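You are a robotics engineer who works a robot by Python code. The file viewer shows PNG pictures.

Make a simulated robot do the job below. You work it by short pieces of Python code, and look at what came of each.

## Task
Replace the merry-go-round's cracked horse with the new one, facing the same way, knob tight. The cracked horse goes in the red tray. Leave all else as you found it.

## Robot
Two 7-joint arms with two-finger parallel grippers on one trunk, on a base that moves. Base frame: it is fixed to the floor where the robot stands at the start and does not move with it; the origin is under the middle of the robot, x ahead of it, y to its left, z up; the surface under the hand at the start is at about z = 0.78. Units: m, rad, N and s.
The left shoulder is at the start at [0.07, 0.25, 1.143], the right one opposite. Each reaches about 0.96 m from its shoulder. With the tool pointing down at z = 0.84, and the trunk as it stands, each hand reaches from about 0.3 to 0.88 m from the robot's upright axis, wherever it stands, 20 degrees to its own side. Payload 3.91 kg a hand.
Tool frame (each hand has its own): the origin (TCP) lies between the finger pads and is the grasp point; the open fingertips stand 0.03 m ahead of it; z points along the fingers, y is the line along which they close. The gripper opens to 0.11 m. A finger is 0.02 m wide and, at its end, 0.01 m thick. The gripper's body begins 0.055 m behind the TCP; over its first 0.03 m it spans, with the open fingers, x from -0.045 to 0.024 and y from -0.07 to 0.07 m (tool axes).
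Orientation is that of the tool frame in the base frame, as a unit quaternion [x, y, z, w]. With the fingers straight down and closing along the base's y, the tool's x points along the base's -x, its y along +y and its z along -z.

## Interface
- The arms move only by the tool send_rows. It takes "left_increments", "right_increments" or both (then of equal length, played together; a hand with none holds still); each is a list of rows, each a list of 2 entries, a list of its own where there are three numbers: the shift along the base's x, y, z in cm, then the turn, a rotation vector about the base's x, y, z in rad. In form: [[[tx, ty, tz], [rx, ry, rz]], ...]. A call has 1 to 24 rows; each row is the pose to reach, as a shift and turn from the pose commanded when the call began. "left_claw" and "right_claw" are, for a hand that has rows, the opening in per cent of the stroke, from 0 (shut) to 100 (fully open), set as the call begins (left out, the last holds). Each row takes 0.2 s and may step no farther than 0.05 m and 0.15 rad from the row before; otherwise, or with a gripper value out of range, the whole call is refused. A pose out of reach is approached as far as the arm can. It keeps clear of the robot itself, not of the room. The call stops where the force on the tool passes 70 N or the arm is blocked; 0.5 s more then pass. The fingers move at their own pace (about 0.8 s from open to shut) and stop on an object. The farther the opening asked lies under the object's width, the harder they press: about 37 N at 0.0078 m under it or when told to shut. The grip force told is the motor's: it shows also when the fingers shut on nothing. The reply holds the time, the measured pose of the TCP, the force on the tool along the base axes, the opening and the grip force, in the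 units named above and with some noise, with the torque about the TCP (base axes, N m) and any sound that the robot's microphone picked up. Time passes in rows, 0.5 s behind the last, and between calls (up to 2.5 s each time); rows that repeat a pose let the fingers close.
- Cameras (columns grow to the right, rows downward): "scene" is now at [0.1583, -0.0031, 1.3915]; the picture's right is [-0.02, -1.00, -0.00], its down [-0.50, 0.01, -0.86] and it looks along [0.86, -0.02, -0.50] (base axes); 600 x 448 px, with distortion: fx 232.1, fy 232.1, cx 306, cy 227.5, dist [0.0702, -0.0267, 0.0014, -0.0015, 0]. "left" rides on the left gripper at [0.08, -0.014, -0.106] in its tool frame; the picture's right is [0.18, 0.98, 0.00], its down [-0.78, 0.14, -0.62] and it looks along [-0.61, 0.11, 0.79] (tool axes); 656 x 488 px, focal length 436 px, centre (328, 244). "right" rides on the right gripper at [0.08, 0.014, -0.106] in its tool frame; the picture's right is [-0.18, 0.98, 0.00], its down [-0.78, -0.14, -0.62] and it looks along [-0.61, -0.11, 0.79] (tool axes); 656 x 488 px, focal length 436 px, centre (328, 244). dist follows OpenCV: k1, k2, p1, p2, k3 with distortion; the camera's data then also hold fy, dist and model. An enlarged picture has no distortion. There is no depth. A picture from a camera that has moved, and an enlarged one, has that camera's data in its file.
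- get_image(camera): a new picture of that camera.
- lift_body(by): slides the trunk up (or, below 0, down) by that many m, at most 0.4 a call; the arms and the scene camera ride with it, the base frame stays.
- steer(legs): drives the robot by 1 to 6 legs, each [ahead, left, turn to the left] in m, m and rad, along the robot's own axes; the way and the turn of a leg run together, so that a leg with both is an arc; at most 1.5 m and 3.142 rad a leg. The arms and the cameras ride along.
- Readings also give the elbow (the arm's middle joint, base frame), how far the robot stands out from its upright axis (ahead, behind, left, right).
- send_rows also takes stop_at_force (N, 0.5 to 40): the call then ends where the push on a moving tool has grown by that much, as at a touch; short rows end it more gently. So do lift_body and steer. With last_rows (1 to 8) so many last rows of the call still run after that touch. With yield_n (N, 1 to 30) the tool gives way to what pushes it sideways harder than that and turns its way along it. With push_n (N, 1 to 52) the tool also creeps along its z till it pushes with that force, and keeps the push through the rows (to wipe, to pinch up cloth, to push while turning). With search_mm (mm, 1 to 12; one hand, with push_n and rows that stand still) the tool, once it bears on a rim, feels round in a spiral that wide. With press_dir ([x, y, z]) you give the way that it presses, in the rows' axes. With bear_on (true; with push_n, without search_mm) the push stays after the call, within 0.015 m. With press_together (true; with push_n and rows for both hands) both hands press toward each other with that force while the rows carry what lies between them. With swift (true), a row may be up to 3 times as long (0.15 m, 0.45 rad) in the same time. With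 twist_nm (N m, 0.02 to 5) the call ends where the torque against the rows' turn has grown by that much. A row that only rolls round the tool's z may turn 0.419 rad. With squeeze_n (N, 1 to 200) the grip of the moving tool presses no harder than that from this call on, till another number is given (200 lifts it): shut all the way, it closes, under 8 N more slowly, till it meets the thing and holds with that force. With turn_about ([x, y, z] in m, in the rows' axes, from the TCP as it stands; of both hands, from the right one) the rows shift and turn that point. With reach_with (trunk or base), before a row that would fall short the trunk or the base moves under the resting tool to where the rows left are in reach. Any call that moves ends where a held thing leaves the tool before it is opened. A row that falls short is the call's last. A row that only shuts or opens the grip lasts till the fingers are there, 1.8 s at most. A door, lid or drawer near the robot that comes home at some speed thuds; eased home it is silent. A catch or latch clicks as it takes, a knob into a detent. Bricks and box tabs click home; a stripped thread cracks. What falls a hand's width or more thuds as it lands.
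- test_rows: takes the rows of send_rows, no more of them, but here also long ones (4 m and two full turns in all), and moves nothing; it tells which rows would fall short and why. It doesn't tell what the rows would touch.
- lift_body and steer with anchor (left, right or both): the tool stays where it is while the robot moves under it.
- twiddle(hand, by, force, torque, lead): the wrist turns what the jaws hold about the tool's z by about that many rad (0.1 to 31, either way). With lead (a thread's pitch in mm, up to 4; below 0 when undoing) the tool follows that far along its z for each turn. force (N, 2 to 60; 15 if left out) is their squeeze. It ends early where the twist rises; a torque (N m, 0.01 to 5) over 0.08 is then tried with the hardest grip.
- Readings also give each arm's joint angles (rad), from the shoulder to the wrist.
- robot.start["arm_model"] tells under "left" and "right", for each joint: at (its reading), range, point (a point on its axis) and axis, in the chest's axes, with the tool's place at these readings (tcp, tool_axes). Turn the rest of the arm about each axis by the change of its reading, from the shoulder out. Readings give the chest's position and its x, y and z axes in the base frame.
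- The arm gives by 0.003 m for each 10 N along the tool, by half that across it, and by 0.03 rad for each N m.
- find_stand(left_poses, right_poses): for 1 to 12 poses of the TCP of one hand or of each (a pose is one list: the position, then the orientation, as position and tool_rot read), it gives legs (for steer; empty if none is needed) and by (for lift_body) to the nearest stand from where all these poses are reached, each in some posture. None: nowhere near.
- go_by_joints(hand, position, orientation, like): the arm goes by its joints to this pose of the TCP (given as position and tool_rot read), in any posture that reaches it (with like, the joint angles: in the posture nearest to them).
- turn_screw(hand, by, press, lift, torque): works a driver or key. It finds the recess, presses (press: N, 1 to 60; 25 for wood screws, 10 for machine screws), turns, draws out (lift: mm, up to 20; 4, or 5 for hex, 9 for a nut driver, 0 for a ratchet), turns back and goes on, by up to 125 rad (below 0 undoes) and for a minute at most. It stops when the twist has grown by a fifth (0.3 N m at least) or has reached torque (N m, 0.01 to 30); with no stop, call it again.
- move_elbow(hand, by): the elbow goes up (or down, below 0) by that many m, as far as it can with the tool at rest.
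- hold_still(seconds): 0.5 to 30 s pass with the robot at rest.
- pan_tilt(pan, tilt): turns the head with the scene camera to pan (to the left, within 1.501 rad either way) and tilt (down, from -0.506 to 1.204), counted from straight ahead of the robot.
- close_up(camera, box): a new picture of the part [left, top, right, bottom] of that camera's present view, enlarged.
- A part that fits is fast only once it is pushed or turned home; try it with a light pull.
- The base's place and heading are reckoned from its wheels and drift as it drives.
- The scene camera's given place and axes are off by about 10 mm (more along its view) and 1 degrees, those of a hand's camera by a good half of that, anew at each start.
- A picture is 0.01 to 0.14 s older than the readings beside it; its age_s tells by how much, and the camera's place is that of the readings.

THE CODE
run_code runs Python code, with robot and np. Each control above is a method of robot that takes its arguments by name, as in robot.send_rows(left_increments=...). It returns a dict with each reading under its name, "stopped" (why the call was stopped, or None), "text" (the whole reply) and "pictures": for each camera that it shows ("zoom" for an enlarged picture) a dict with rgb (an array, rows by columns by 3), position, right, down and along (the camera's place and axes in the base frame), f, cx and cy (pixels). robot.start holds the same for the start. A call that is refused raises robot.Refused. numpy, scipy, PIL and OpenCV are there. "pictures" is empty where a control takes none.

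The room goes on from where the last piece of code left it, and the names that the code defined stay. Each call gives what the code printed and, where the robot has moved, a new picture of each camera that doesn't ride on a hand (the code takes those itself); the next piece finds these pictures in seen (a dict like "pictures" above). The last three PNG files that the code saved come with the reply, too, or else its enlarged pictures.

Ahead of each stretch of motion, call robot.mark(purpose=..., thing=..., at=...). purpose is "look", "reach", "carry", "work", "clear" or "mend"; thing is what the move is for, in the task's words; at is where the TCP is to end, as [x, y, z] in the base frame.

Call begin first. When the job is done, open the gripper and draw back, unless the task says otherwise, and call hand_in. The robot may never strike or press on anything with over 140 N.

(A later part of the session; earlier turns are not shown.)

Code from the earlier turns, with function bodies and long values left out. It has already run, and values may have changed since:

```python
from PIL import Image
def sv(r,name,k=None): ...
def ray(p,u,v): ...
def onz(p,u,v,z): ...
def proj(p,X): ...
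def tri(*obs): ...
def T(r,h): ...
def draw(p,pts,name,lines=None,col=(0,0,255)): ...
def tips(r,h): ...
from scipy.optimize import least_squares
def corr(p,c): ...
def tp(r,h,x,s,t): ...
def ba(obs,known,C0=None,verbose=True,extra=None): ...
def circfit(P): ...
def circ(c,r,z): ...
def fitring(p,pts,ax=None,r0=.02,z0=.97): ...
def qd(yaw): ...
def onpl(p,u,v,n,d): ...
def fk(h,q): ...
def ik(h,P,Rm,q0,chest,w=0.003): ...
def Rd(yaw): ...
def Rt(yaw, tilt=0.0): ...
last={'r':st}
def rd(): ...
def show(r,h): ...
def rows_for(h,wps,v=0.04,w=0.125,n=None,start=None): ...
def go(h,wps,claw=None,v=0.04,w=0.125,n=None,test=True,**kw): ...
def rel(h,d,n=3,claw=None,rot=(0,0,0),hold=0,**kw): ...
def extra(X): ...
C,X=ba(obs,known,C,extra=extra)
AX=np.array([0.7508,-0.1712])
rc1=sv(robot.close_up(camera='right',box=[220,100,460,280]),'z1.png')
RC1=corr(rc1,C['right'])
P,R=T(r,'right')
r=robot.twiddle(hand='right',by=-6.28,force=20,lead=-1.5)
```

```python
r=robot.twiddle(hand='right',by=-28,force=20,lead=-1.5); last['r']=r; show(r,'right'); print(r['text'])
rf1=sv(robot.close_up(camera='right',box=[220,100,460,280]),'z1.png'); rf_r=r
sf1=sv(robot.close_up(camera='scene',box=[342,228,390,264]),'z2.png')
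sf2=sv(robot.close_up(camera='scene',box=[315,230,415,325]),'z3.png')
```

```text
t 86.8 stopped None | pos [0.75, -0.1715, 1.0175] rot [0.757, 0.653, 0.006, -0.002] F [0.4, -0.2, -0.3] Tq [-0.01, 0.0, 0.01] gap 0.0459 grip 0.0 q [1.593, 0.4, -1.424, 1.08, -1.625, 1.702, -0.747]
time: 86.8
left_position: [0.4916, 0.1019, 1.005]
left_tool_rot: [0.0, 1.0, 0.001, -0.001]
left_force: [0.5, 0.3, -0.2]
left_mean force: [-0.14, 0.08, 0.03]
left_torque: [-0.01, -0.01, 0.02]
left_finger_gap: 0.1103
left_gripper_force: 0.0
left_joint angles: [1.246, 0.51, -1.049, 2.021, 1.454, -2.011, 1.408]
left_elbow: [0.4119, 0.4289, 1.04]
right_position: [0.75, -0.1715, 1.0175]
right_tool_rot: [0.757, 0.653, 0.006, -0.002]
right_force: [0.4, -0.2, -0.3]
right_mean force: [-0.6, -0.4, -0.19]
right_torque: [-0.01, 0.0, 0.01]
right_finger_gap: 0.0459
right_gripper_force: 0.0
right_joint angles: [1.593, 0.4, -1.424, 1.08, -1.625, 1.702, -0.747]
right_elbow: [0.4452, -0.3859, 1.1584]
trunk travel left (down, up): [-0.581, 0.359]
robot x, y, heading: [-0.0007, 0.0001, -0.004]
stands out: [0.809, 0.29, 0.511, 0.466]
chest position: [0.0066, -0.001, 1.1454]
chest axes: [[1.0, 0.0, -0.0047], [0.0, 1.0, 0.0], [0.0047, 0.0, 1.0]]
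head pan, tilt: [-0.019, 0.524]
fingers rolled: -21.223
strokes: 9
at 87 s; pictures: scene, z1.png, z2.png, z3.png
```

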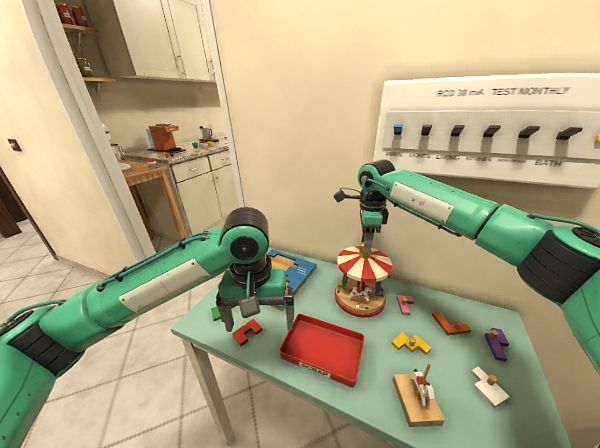

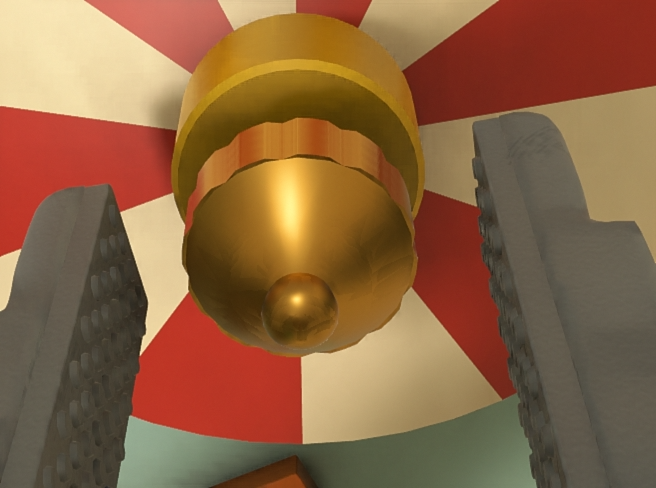

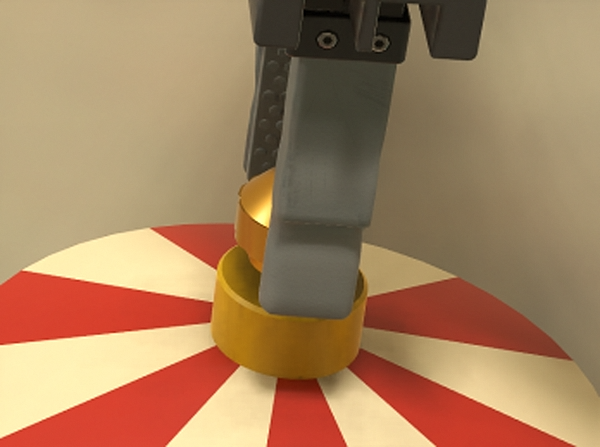

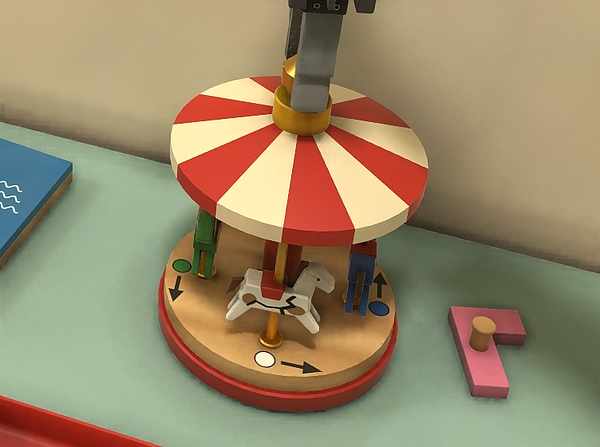

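```python
r=robot.twiddle(hand='right',by=-19,force=15,lead=-1.5); last['r']=r; show(r,'right'); print(r['text'][-300:])
rg1=sv(robot.close_up(camera='right',box=[220,100,460,280]),'z1.png'); rg_r=r
sg1=sv(robot.close_up(camera='scene',box=[342,228,390,264]),'z2.png')
sg2=sv(robot.close_up(camera='scene',box=[315,230,415,325]),'z3.png')
```

```text
t 99.5 stopped it has come off its thread and is still held | pos [0.7507, -0.1733, 1.0223] rot [-0.017, 1.0, 0.004, 0.001] F [-0.4, 0.5, -0.7] Tq [0.01, 0.02, 0.0] gap 0.0281 grip 12.9 q [1.611, 0.4, -1.44, 1.079, -1.606, 1.707, -2.498]
007, 0.0001, -0.004]
stands out: [0.804, 0.29, 0.511, 0.466]
chest position: [0.0067, -0.0011, 1.1453]
chest axes: [[1.0, 0.0, -0.0047], [0.0, 1.0, 0.0001], [0.0047, -0.0001, 1.0]]
head pan, tilt: [-0.019, 0.524]
fingers rolled: -4.887
strokes: 3
stopped: it has come off its thread and is still held
at 100 s; pictures: scene, z1.png, z2.png, z3.png
```

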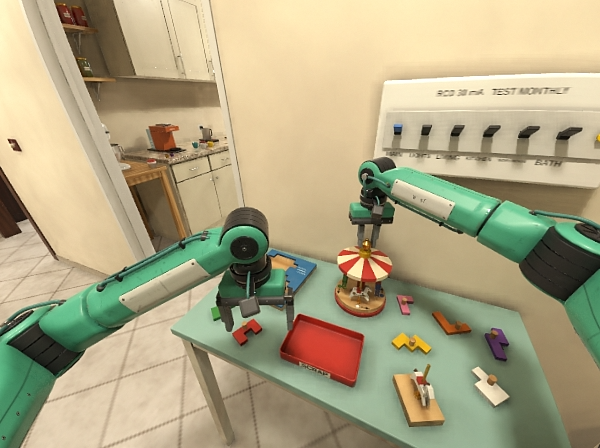

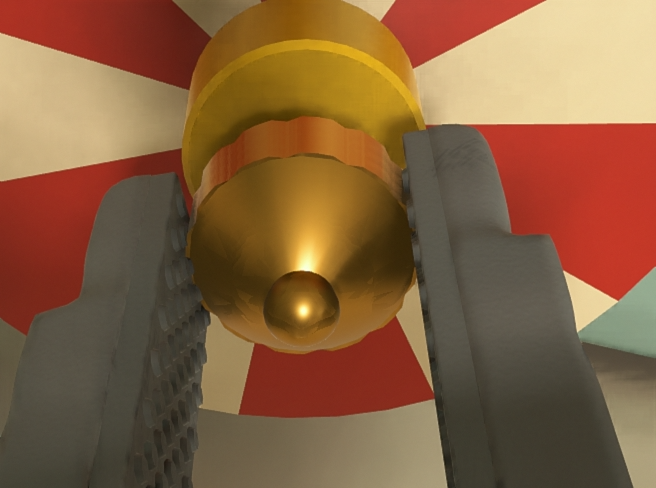

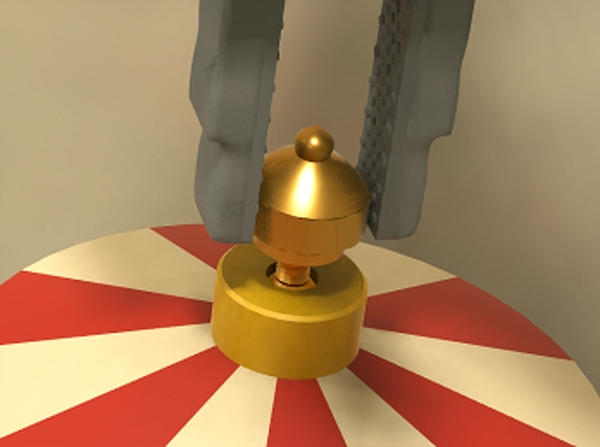

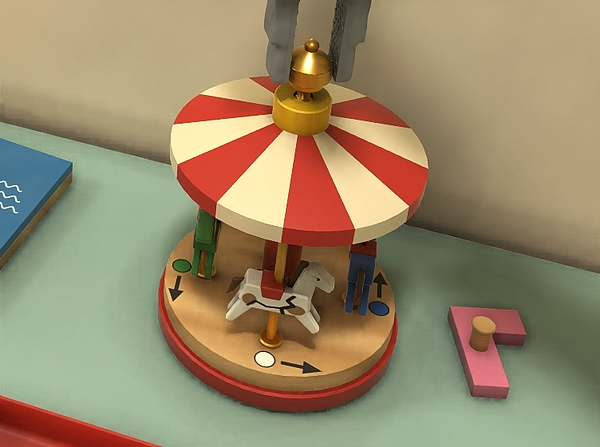

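```python
knob_off=T(rd(),'right')
robot.mark(purpose='carry',thing='knob',at=[0.575,-0.195,0.817])
r=rel('right',[0,0,0.022],n=3)
rh1=sv(robot.close_up(camera='right',box=[220,60,460,240]),'z1.png'); rh_r=r
sh1=sv(robot.close_up(camera='scene',box=[342,228,390,264]),'z2.png')
sh2=sv(robot.close_up(camera='scene',box=[270,270,470,420]),'z3.png')
SH2=corr(sh2,C['scene']); 
draw(SH2,[[x,y,.781] for x in np.arange(.45,.71,.05) for y in np.arange(-.35,0.06,.05)],'z3.png',[circ([.625,-.21],.035,.781),circ([.54,-.185],.035,.781)])
```

```text
t 100.6 stopped None | pos [0.7502, -0.1709, 1.0454] rot [-0.017, 1.0, 0.004, 0.0] F [0.7, 0.3, -0.9] Tq [-0.03, 0.01, 0.01] gap 0.028 grip 28.7 q [1.641, 0.393, -1.433, 1.061, -1.592, 1.737, -2.503]
at 101 s; pictures: scene, z1.png, z2.png, z3.png
```

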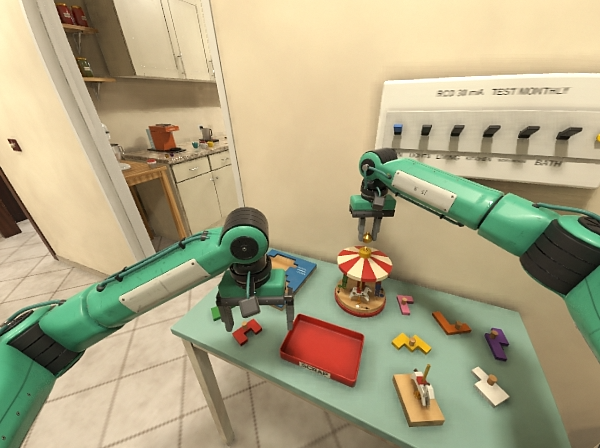

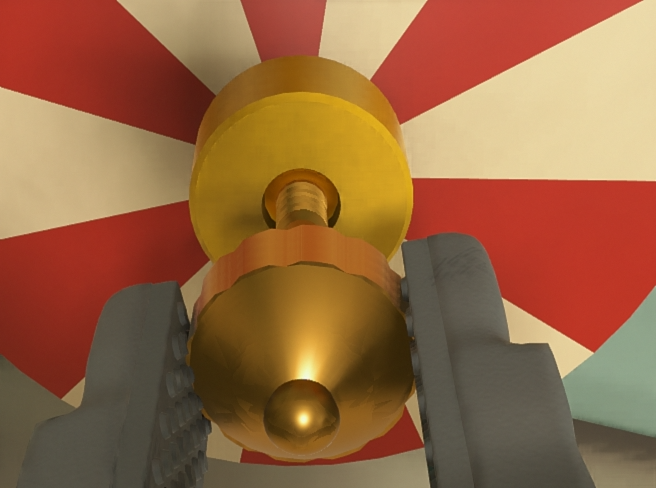

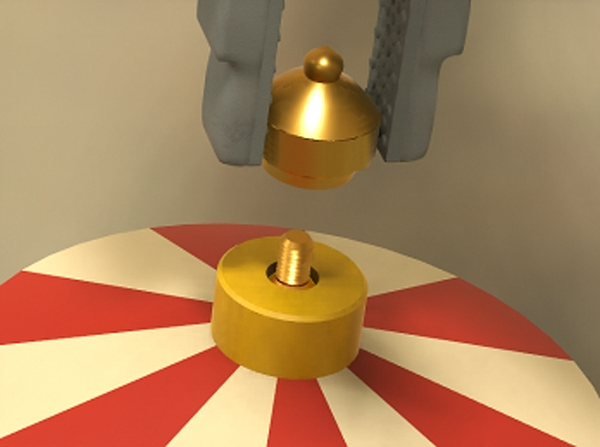

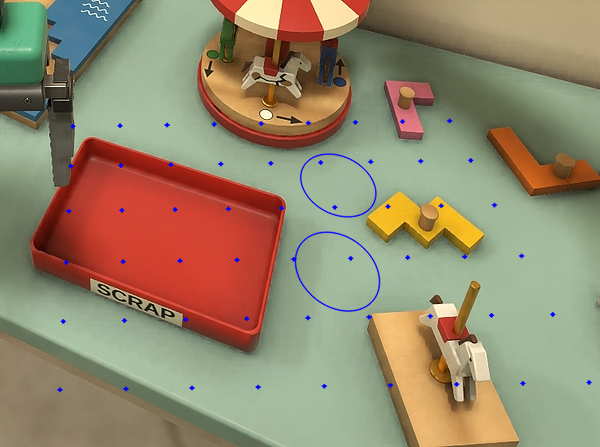

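```python
KP=np.array([0.535,-0.193])
robot.mark(purpose='carry',thing='knob',at=[*KP,0.816])
r=go('right',[([0.63,-0.183,1.02],Rt(-0.2)),([KP[0]+.004,KP[1],0.885],Rt(-0.4)),([*KP,0.826],Rt(-0.4))],v=0.035)
r=rel('right',[0,0,-0.018],n=8,stop_at_force=3)
knob_set=T(r,'right')
ri=sv(robot.get_image(camera='right'),'r.png'); ri_r=r
ri1=sv(robot.close_up(camera='right',box=[220,60,460,240]),'z1.png')
si1=sv(robot.close_up(camera='scene',box=[345,320,425,380]),'z2.png')
```

```text
t 104.4 stopped None | pos [0.5345, -0.1949, 0.827] rot [0.197, 0.98, 0.0, 0.002] F [-0.4, 0.2, -0.5] Tq [0.02, -0.02, 0.01] gap 0.028 grip 28.7 q [1.292, 0.784, -1.559, 1.902, -1.826, 1.459, -1.613]
t 106.2 stopped stopped in row 7 (right hand): the force on the tool changed by as much as was asked; the commanded pose now lies on the row's line, as far along as the tool got | pos [0.5337, -0.1946, 0.8171] rot [0.197, 0.98, 0.0, 0.002] F [0.3, -0.7, 0.0] Tq [-0.02, 0.02, 0.05] gap 0.0277 grip 28.1 q [1.278, 0.78, -1.566, 1.894, -1.841, 1.445, -1.616]
at 106 s; pictures: scene, r.png, z1.png, z2.png
```

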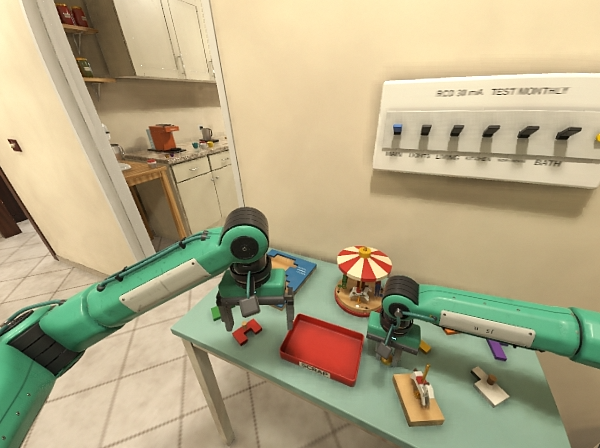

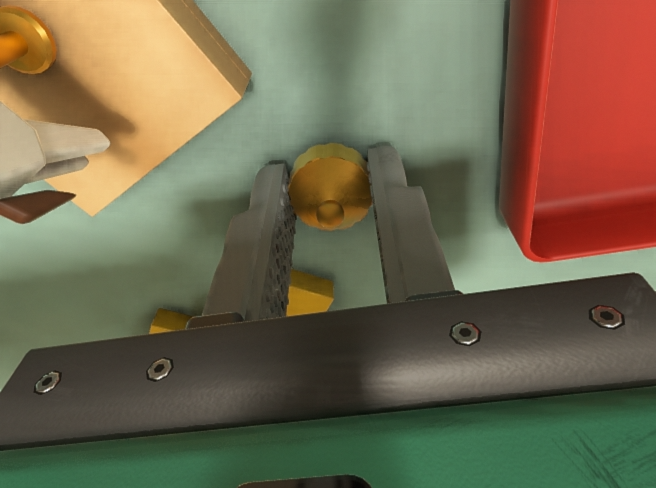

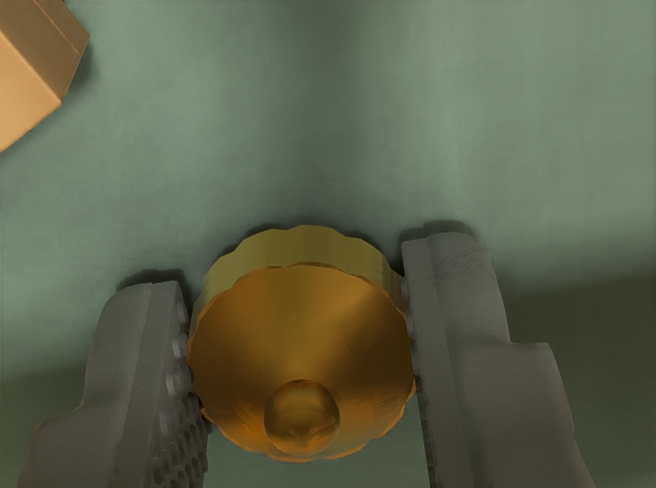

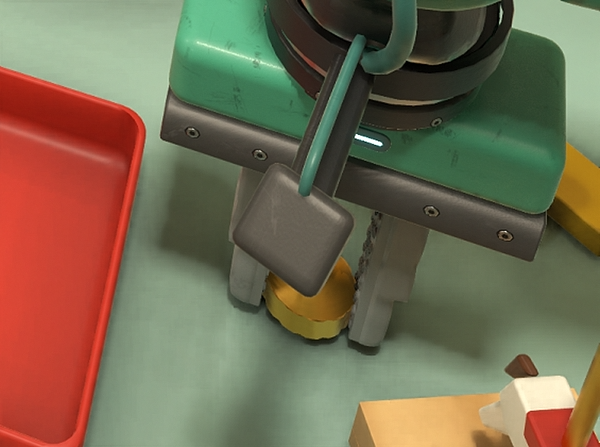

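```python
robot.mark(purpose='clear',thing='knob',at=[0.54,-0.205,0.955])
r=rel('right',[0,0,0],n=1,claw=40)
P,R=T(r,'right')
r=go('right',[([P[0],P[1],0.865],Rt(-0.4)),([0.54,-0.205,0.955],Rt(-0.3,0.2))],v=0.035)
rj=sv(robot.get_image(camera='right'),'r.png'); rj_r=r
AX=np.array([0.7505,-0.1720])
RL=Rt(-0.6,0.35)
tipc=np.array([*AX,0.9625])
LG=tipc-RL.apply([0,0,0.03])+RL.apply([-0.002,0,0]); print(LG)
robot.mark(purpose='reach',thing="merry-go-round's roof",at=LG.tolist())
Lpre=LG-RL.apply([0,0,0.045])
r=go('left',[(Lpre+[-0.045,0.04,0.015],Rt(-0.55,0.32)),(Lpre,RL)],claw=55)
la=sv(robot.get_image(camera='left'),'l.png'); la_r=r
la1=sv(robot.close_up(camera='left',box=[210,20,450,200]),'z1.png')
```

```text
t 106.9 stopped None | pos [0.5334, -0.1942, 0.8172] rot [0.197, 0.98, 0.0, 0.001] F [0.1, 0.4, -0.5] Tq [0.02, 0.02, -0.02] gap 0.0438 grip 0.1 q [1.278, 0.78, -1.566, 1.894, -1.84, 1.445, -1.614]
t 108.5 stopped None | pos [0.5417, -0.2045, 0.9529] rot [0.149, 0.984, -0.013, 0.101] F [-0.5, 0.3, 0.1] Tq [0.06, -0.03, -0.02] gap 0.0438 grip 0.0 q [1.477, 0.834, -1.468, 2.056, -1.819, 1.613, -1.632]
[ 0.7436 -0.1673  0.9914]
t 111.6 stopped None | pos [0.7294, -0.1589, 1.0326] rot [0.292, 0.941, -0.052, 0.165] F [-0.3, 0.8, -0.4] Tq [0.01, -0.01, 0.0] gap 0.0604 grip 0.0 q [1.567, -0.127, -1.33, 0.909, 1.274, -1.436, 0.417]
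at 112 s; pictures: scene, r.png, l.png, z1.png
```

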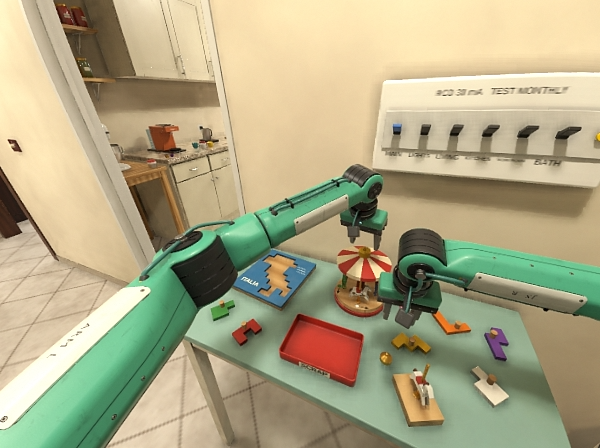

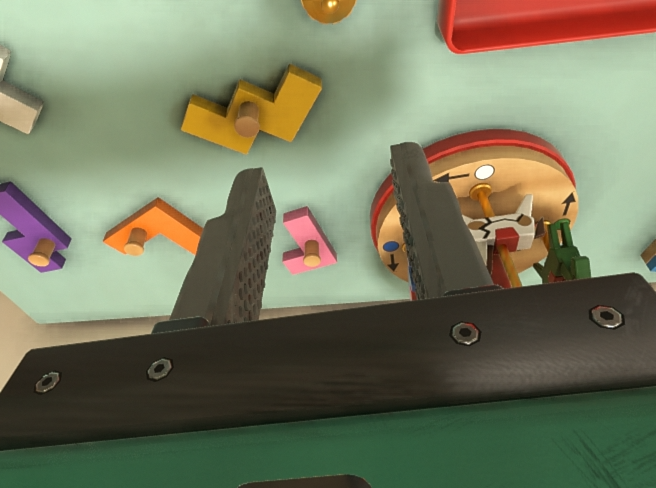

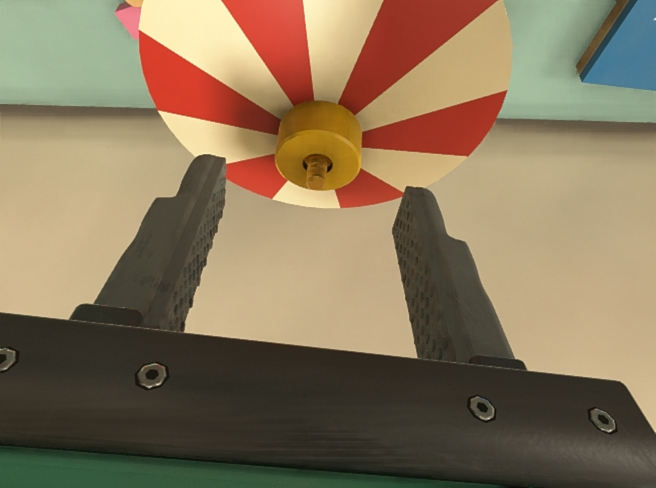

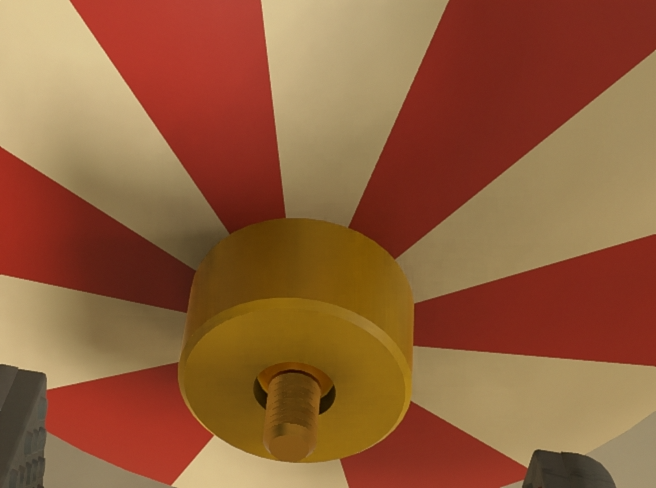

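```python
LA1=corr(la1,C['left'])
def fitcirc(p,pts,r,x0):
    f=lambda x:[np.linalg.norm(onz(p,u,v,x[2])[:2]-x[:2])-r for u,v in pts]
    s=least_squares(f,x0); return s.x,np.abs(s.fun).max()
top=[(179,370),(200,327),(245,302),(290,297),(350,310),(395,342),(413,385),(385,436),(340,458),(295,462),(213,436)]
for rr in(.0177,.018): print(fitcirc(LA1,top,rr,[*AX,.974]))
c,_=fitcirc(LA1,top,.018,[*AX,.974])
print(fitring(LA1,[(195,271),(231,234),(286,218),(349,227),(396,259)],ax=c[:2],z0=.957))
print(circfit([onz(LA1,u,v,.974) for u,v in top]))
LA=corr(la,C['left']); draw(LA,tips(la_r,'left'),'l.png',[circ(AX,.018,.974),circ(AX,.018,.9565)])
rj1=sv(robot.close_up(camera='right',box=[420,150,620,300]),'z1.png')
sj1=sv(robot.close_up(camera='scene',box=[330,215,400,268]),'z2.png')
draw(corr(sj1,C['scene']),tips(la_r,'left'),'z2.png',[circ(AX,.018,.974),circ(AX,.018,.9565)])
```

```text
(array([ 0.7492, -0.1715,  0.9781]), np.float64(0.0003218193135616637))
(array([ 0.7511, -0.1726,  0.9761]), np.float64(0.000327273881237964))
(array([0.018 , 0.9593]), np.float64(0.00015639787945290543))
(array([ 0.7531, -0.1737]), np.float64(0.018296113709122423), np.float64(0.00017274357683451163))
at 112 s; pictures: l.png, z1.png, z2.png
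```

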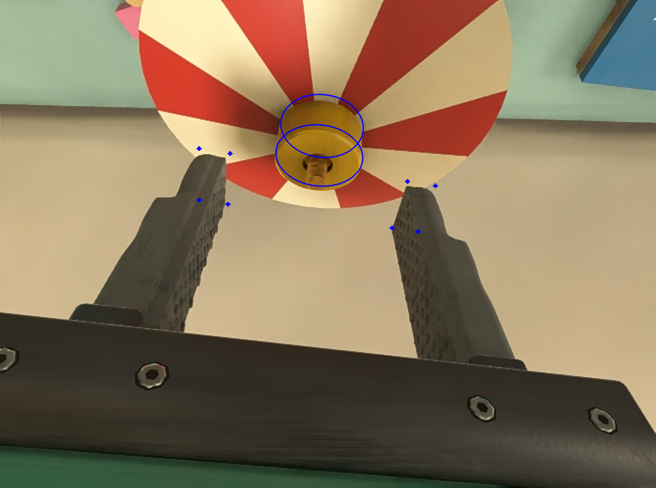

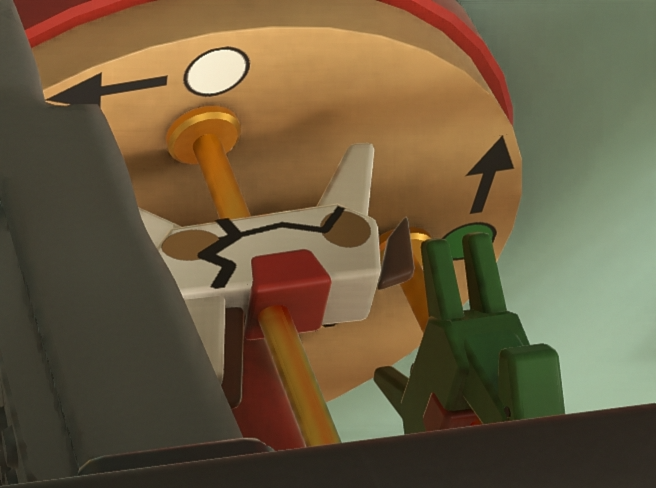

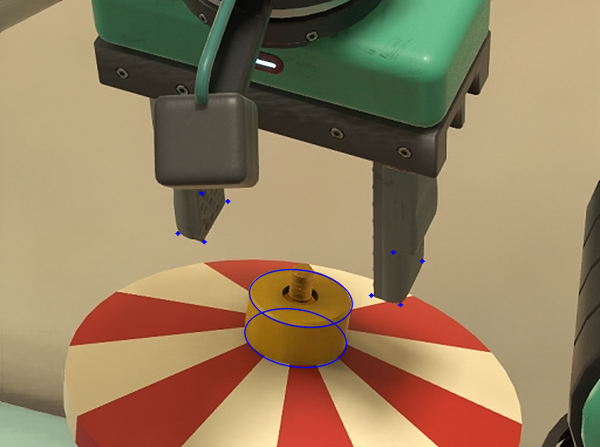

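```python
AX=np.array([0.7510,-0.1724])
LG=np.array([*AX,0.963])-RL.apply([0,0,0.03])+RL.apply([-0.002,0,0]); print(LG)
r=go('left',[(LG,RL)],claw=43,v=0.015)
lb1=sv(robot.close_up(camera='left',box=[210,80,450,260]),'z1.png'); lb_r=r
sk1=sv(robot.close_up(camera='scene',box=[342,228,390,264]),'z2.png')
```

```text
[ 0.7441 -0.1677  0.9919]
t 113.6 stopped None | pos [0.7442, -0.1675, 0.9942] rot [0.292, 0.941, -0.049, 0.167] F [-0.4, -0.1, -1.0] Tq [-0.01, -0.02, -0.02] gap 0.0476 grip 0.1 q [1.518, -0.173, -1.344, 0.815, 1.239, -1.377, 0.372]
at 114 s; pictures: scene, z1.png, z2.png
```

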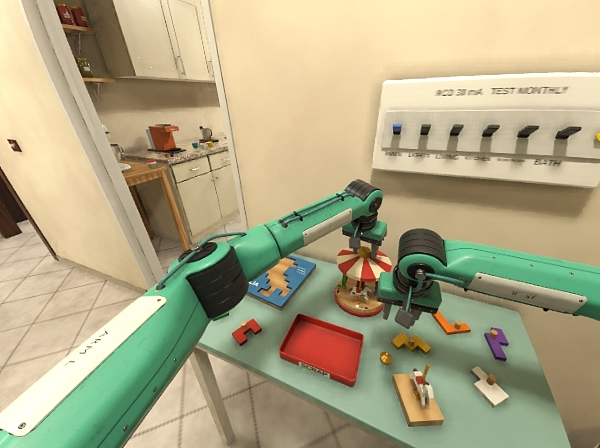

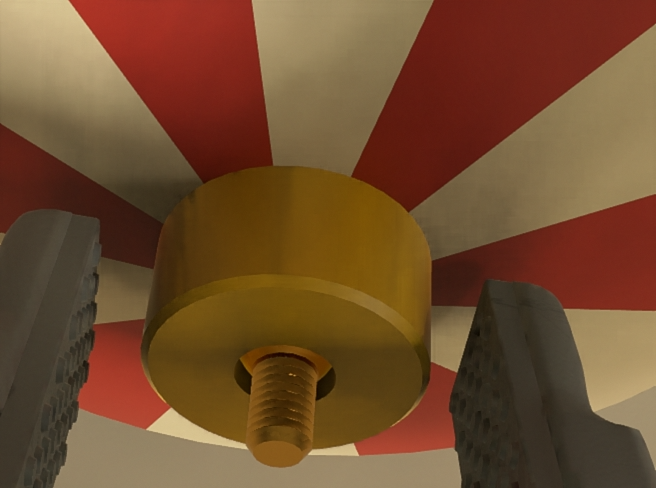

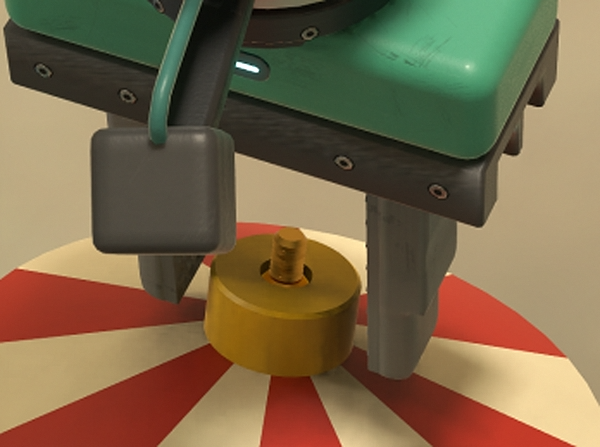

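```python
LB1=corr(lb1,C['left']); P,R=T(lb_r,'left')
top=[(141,350),(165,308),(220,281),(280,274),(350,286),(405,318),(432,365),(400,422),(355,443),(200,428),(168,404)]
c,e=fitcirc(LB1,top,.018,[*AX,.974]); print(c,e,R.inv().apply(c-P))
print(fitring(LB1,[(165,222),(204,182),(273,166),(351,176),(410,211)],ax=c[:2],z0=.957))
def ontool(p,u,v,P,R,k,val):
    o,d=ray(p,u,v); o=R.inv().apply(o-P); d=R.inv().apply(d); return o+d*(val-o[k])/d[k]
print(ontool(LB1,100,220,P,R,2,.029),ontool(LB1,487,281,P,R,2,.029),ontool(LB1,449,404,P,R,2,.029))
```

```text
[ 0.7497 -0.1725  0.9757] 0.00029393804007736557 [-0.0006 -0.0011  0.0199]
(array([0.0181, 0.9588]), np.float64(0.0001953614027038475))
[ 0.0111 -0.0261  0.029 ] [0.0111 0.0223 0.029 ] [-0.0083  0.0222  0.029 ]
at 114 s; pictures: none, as the robot has not moved
```

```python
d=R.apply([0,0.0008,0])+[0,0,-0.001]
r=rel('left',d,n=1,claw=0,squeeze_n=30,hold=3)
roof_home=T(r,'left'); roof_home_r=r
lc1=sv(robot.close_up(camera='left',box=[210,80,450,260]),'z1.png')
lc=sv(robot.get_image(camera='left'),'l.png')
sl1=sv(robot.close_up(camera='scene',box=[342,228,390,264]),'z2.png')
sl2=sv(robot.close_up(camera='scene',box=[315,230,415,325]),'z3.png')
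Image.fromarray(lc1['rgb']).save('z1.png')
```

```text
t 114.6 stopped None | pos [0.744, -0.1654, 0.9925] rot [0.292, 0.94, -0.053, 0.168] F [-0.2, 0.1, 1.1] Tq [-0.01, 0.04, -0.02] gap 0.0344 grip 28.8 q [1.513, -0.166, -1.342, 0.824, 1.237, -1.374, 0.372]
at 115 s; pictures: scene, z2.png, z3.png, z1.png
```

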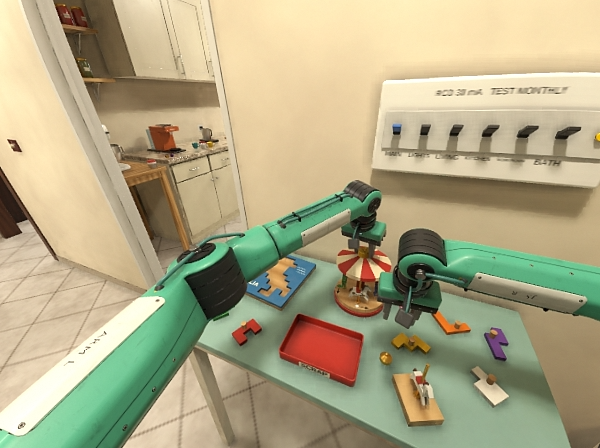

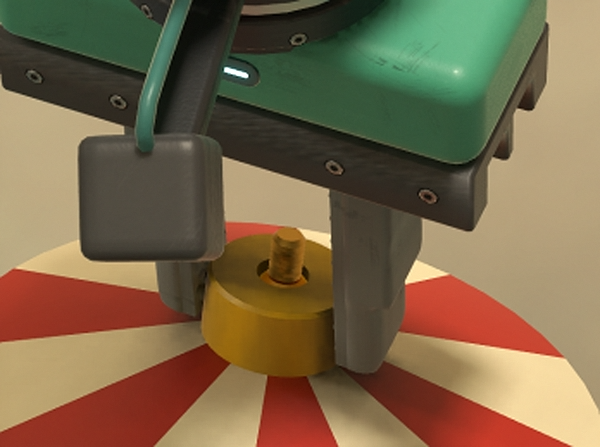

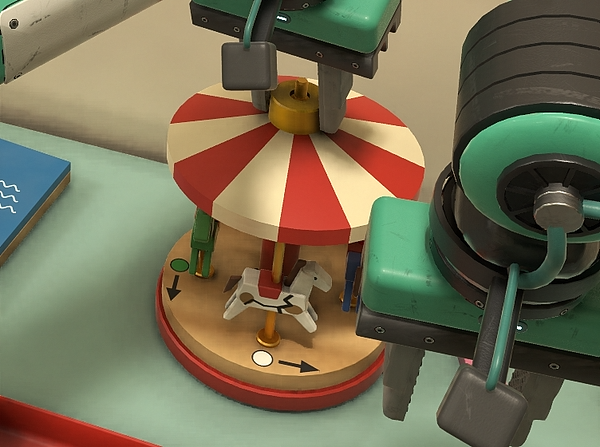

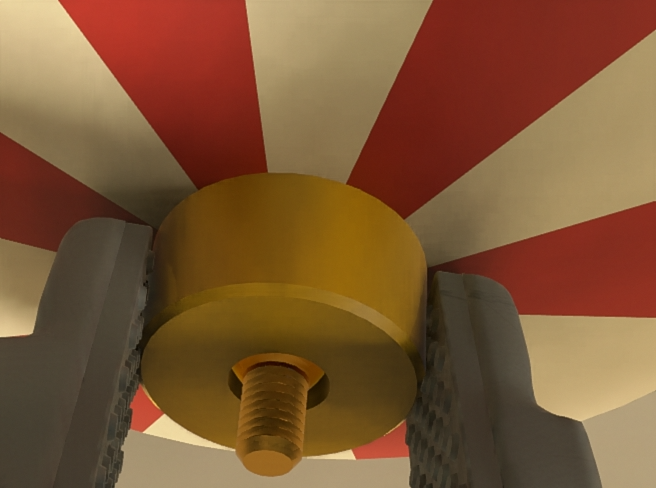

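```python
LW=np.array([0.66,0.13,1.06])
robot.mark(purpose='carry',thing="merry-go-round's roof",at=LW.tolist())
print(robot.test_rows(left_increments=[[[0,0,8],[0,0,0]]])['text'])
r=rel('left',[0,0,0.08],n=12,stop_at_force=7)
roof_up=T(r,'left')
ld1=sv(robot.close_up(camera='left',box=[210,80,450,260]),'z1.png')
sm1=sv(robot.close_up(camera='scene',box=[322,208,412,275]),'z2.png')
sm2=sv(robot.close_up(camera='scene',box=[315,230,415,325]),'z3.png')
```

```text
every row is in reach
t 118.3 stopped None | pos [0.7449, -0.1657, 1.0719] rot [0.292, 0.94, -0.053, 0.168] F [-0.5, 0.7, -1.6] Tq [0.0, 0.06, 0.01] gap 0.0344 grip 29.3 q [1.63, -0.19, -1.295, 0.771, 1.299, -1.461, 0.346]
at 118 s; pictures: scene, z1.png, z2.png, z3.png
```

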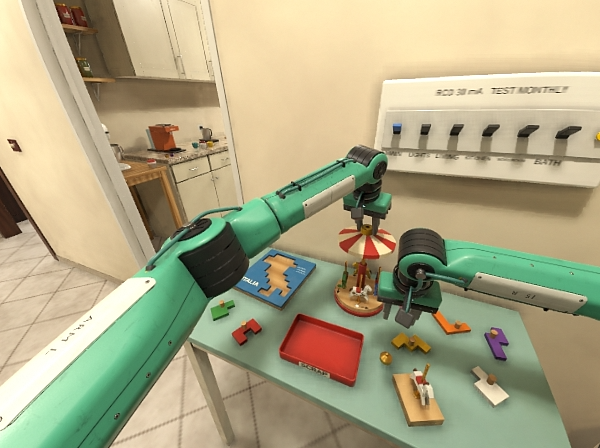

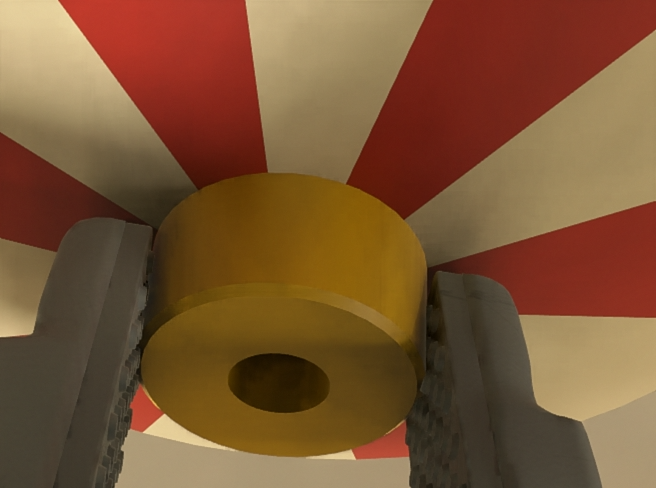

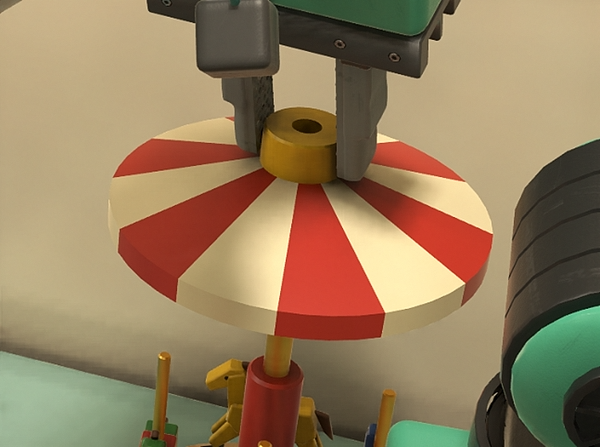

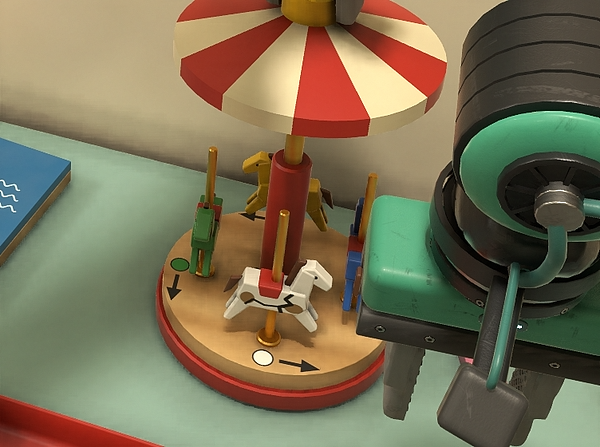

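```python
LW=np.array([0.70,0.13,1.072])
robot.mark(purpose='carry',thing="merry-go-round's roof",at=LW.tolist())
Lshift=LW-T(rd(),'left')[0]
r=go('left',[(LW,None)],v=0.035)
sn1=sv(robot.close_up(camera='scene',box=[315,235,415,320]),'z1.png')
rk=sv(robot.get_image(camera='right'),'r.png')
rk1=sv(robot.close_up(camera='right',box=[420,150,620,300]),'z2.png')
```

```text
t 121.8 stopped None | pos [0.6997, 0.1304, 1.0718] rot [0.292, 0.94, -0.053, 0.168] F [-0.1, 0.2, -2.4] Tq [-0.02, 0.0, -0.03] gap 0.0344 grip 29.4 q [1.524, 0.55, -1.218, 1.524, 1.388, -1.56, 0.337]
at 122 s; pictures: scene, z1.png, r.png, z2.png
```

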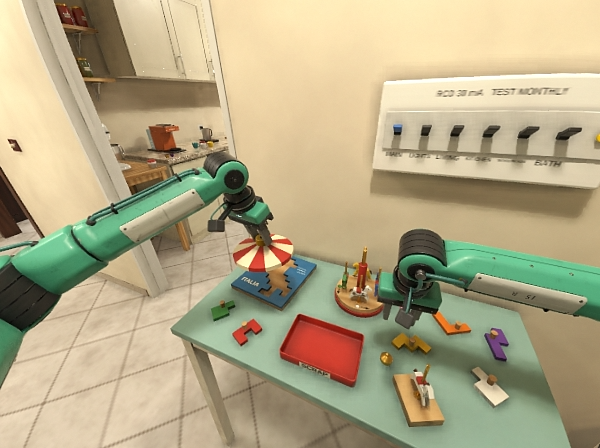

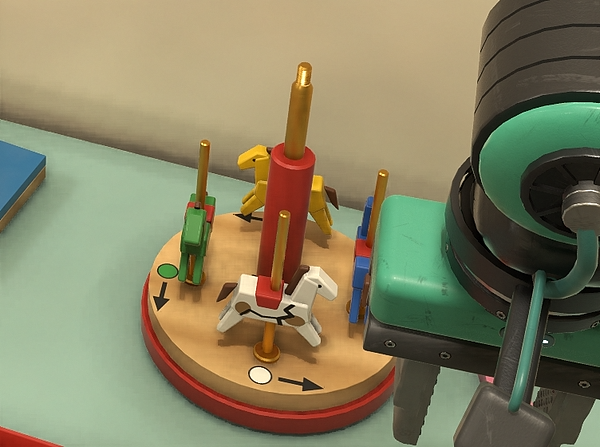

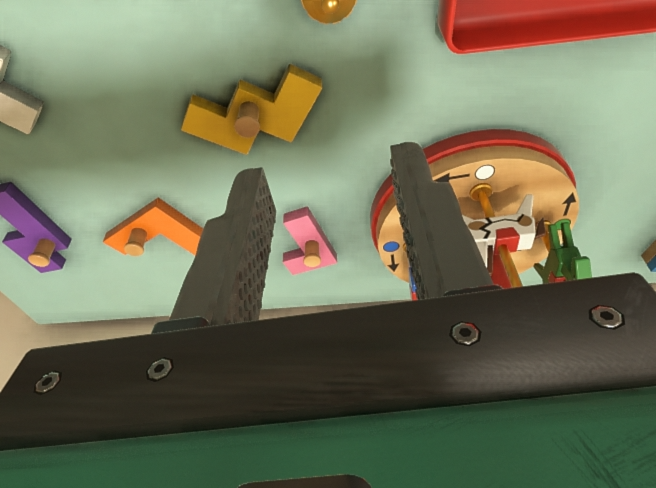

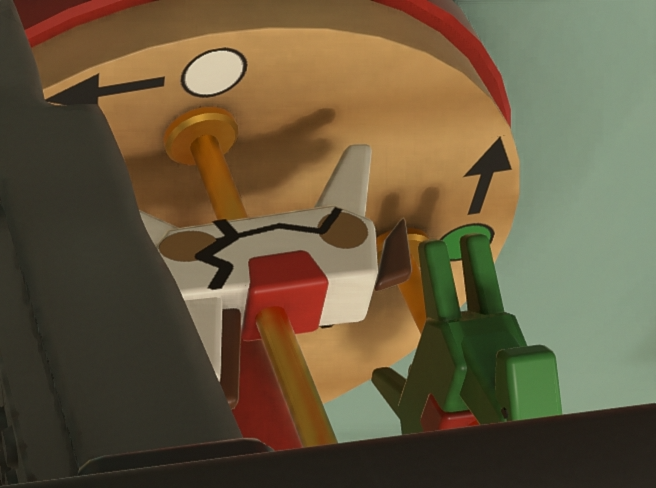

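```python
sn2=sv(robot.close_up(camera='scene',box=[332,270,388,312]),'z1.png')
SN1=corr(sn1,C['scene']); RK1=corr(rk1,C['right'])
print('dot',tri((SN1,260,375),(RK1,213.5,72)),'green dot',tri((SN1,167,271),(RK1,466,242)),'arrow',tri((SN1,323,388),(RK1,44,101)))
for z in(.81,.812,.814,.816): print(z,onz(SN1,266.5,351,z),onz(RK1,202,141,z))
for z in(.915,.92,.925): print(z,onz(SN1,285,214,z),onz(SN1,205,143,z),onz(SN1,383,173,z))
for z in(.985,.99): print(z,onz(SN1,304.5,67,z))
for z in(.925,.93): print(z,onz(SN1,293.5,155,z))
```

```text
dot (array([ 0.6826, -0.1491,  0.8132]), [np.float64(0.00011517324070711924), np.float64(0.0001151732407072438)]) green dot (array([ 0.7707, -0.1059,  0.812 ]), [np.float64(0.000268505035184173), np.float64(0.00026850503518413354)]) arrow (array([ 0.6711, -0.1832,  0.8146]), [np.float64(7.226451264469876e-05), np.float64(7.226451264485481e-05)])
0.81 [ 0.704  -0.1576  0.81  ] [ 0.7051 -0.1557  0.81  ]
0.812 [ 0.7021 -0.157   0.812 ] [ 0.7029 -0.1557  0.812 ]
0.814 [ 0.7003 -0.1564  0.814 ] [ 0.7007 -0.1558  0.814 ]
0.816 [ 0.6984 -0.1559  0.816 ] [ 0.6986 -0.1558  0.816 ]
0.915 [ 0.7069 -0.1585  0.915 ] [ 0.7724 -0.1237  0.915 ] [ 0.7415 -0.2236  0.915 ]
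0.92 [ 0.7012 -0.1568  0.92  ] [ 0.766  -0.1223  0.92  ] [ 0.7354 -0.2212  0.92  ]
0.925 [ 0.6954 -0.155   0.925 ] [ 0.7596 -0.1209  0.925 ] [ 0.7293 -0.2187  0.925 ]
0.985 [ 0.7507 -0.1717  0.985 ]
0.99 [ 0.7434 -0.1695  0.99  ]
0.925 [ 0.747  -0.1711  0.925 ]
0.93 [ 0.7407 -0.1691  0.93  ]
at 122 s; pictures: z1.png
```

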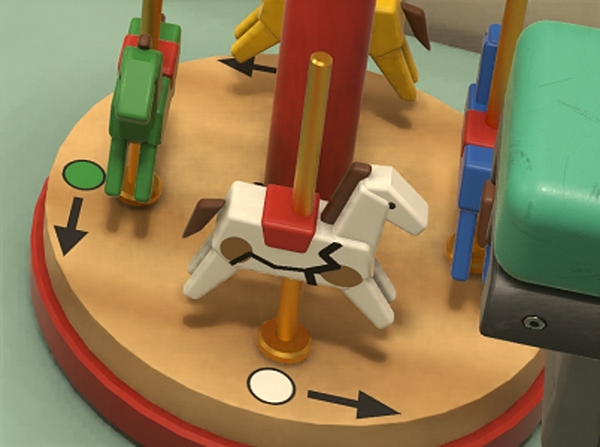

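```python
SK=np.array([0.7003,-0.1560]); YH=-0.305; RH=Rt(YH,0.22)
HG=np.array([*SK,0.906])-RH.apply([0,0,0.019]); print(HG)
robot.mark(purpose='reach',thing='cracked horse',at=HG.tolist())
r=go('right',[(HG+[-0.04,0.0125,0.02],RH),(HG,RH)],claw=25,v=0.028)
rl=sv(robot.get_image(camera='right'),'r.png'); rl_r=r
rl1=sv(robot.close_up(camera='right',box=[180,0,500,240]),'z1.png')
so1=sv(robot.close_up(camera='scene',box=[320,245,410,312]),'z2.png')
```

```text
[ 0.6963 -0.1548  0.9245]
t 124.1 stopped None | pos [0.6961, -0.1566, 0.923] rot [0.151, 0.983, -0.017, 0.106] F [-0.7, 0.8, 0.3] Tq [0.01, 0.0, 0.01] gap 0.0277 grip 0.0 q [1.468, 0.529, -1.504, 1.492, -1.871, 1.511, -1.873]
at 124 s; pictures: scene, r.png, z1.png, z2.png
```

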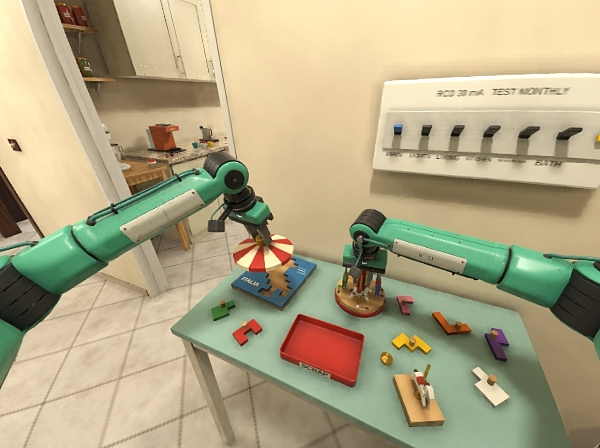

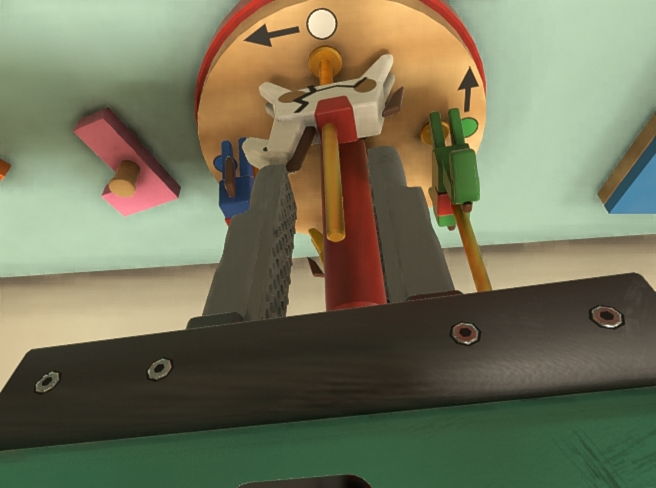

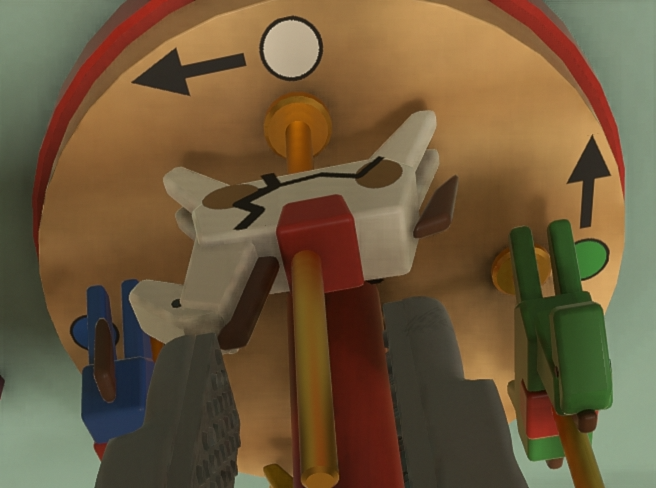

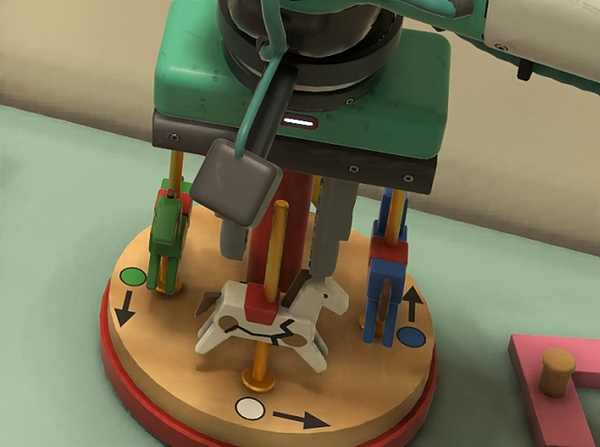

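```python
RL1=corr(rl1,C['right']); SO1=corr(so1,C['scene']); P,R=T(rl_r,'right')
tf=lambda X:R.inv().apply(X-P)
a=onz(RL1,298,131,.814); print('flange',a,tf(a))
for z in(.919,.921,.923):
    a=onz(RL1,321,479,z); print('top',a,tf(a))
print('tips',ontool(RL1,216,334,P,R,2,.029),ontool(RL1,383,305,P,R,2,.029))
print('dots',onz(RL1,291,48,.812),'arrow',onz(RL1,245,60,.812),onz(RL1,131,82,.812))
a=onz(RL1,131,82,.812)-onz(RL1,245,60,.812); print('arrow dir',np.degrees(np.arctan2(a[1],a[0]))%360)
a=onz(RL1,282,230,.864)-onz(RL1,352,218,.864); print('saddle dir',np.degrees(np.arctan2(a[1],a[0]))%360)
print('flange tri',tri((RL1,298,131),(SO1,259,378)))
```

```text
flange [ 0.7007 -0.1552  0.814 ] [0.0194 0.0028 0.1073]
top [ 0.7017 -0.1555  0.919 ] [-0.0041  0.0028  0.005 ]
top [ 0.6996 -0.1545  0.921 ] [-0.0022  0.003   0.0025]
top [ 0.6974 -0.1535  0.923 ] [-0.0003  0.0033  0.0001]
tips [ 0.0116 -0.0123  0.029 ] [0.0118 0.0163 0.029 ]
dots [ 0.6842 -0.1481  0.812 ] arrow [ 0.6816 -0.1581  0.812 ] [ 0.6735 -0.1828  0.812 ]
arrow dir 251.91659910736158
saddle dir 251.95741643158436
flange tri (array([ 0.7014, -0.1563,  0.8125]), [np.float64(0.0007436056786147733), np.float64(0.0007436056786147733)])
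at 124 s; pictures: none, as the robot has not moved
```

```python
r=rel('right',R.apply([0,0.001,0]),n=1,claw=0,squeeze_n=25,hold=3)
old_grip=T(r,'right'); old_grip_r=r
rm1=sv(robot.close_up(camera='right',box=[180,0,520,255]),'z1.png')
assert 0.002<r['right_finger_gap']<0.009
robot.mark(purpose='carry',thing='cracked horse',at=[0.57,-0.035,0.88])
r=rel('right',[0,0,0.035],n=7,stop_at_force=6)
rn1=sv(robot.close_up(camera='right',box=[180,0,520,255]),'z2.png'); rn_r=r
sp1=sv(robot.close_up(camera='scene',box=[325,262,395,314]),'z3.png')
```

```text
t 126.4 stopped None | pos [0.6975, -0.1559, 0.923] rot [0.149, 0.983, -0.018, 0.109] F [-0.5, 0.7, 0.6] Tq [0.19, 0.02, -0.01] gap 0.0048 grip 22.9 q [1.47, 0.527, -1.506, 1.492, -1.874, 1.511, -1.873]
t 128.3 stopped None | pos [0.696, -0.1556, 0.9598] rot [0.149, 0.983, -0.021, 0.108] F [0.0, -0.6, -0.1] Tq [-0.04, 0.03, -0.04] gap 0.0047 grip 22.2 q [1.517, 0.529, -1.485, 1.497, -1.84, 1.562, -1.88]
at 128 s; pictures: scene, z1.png, z2.png, z3.png
```

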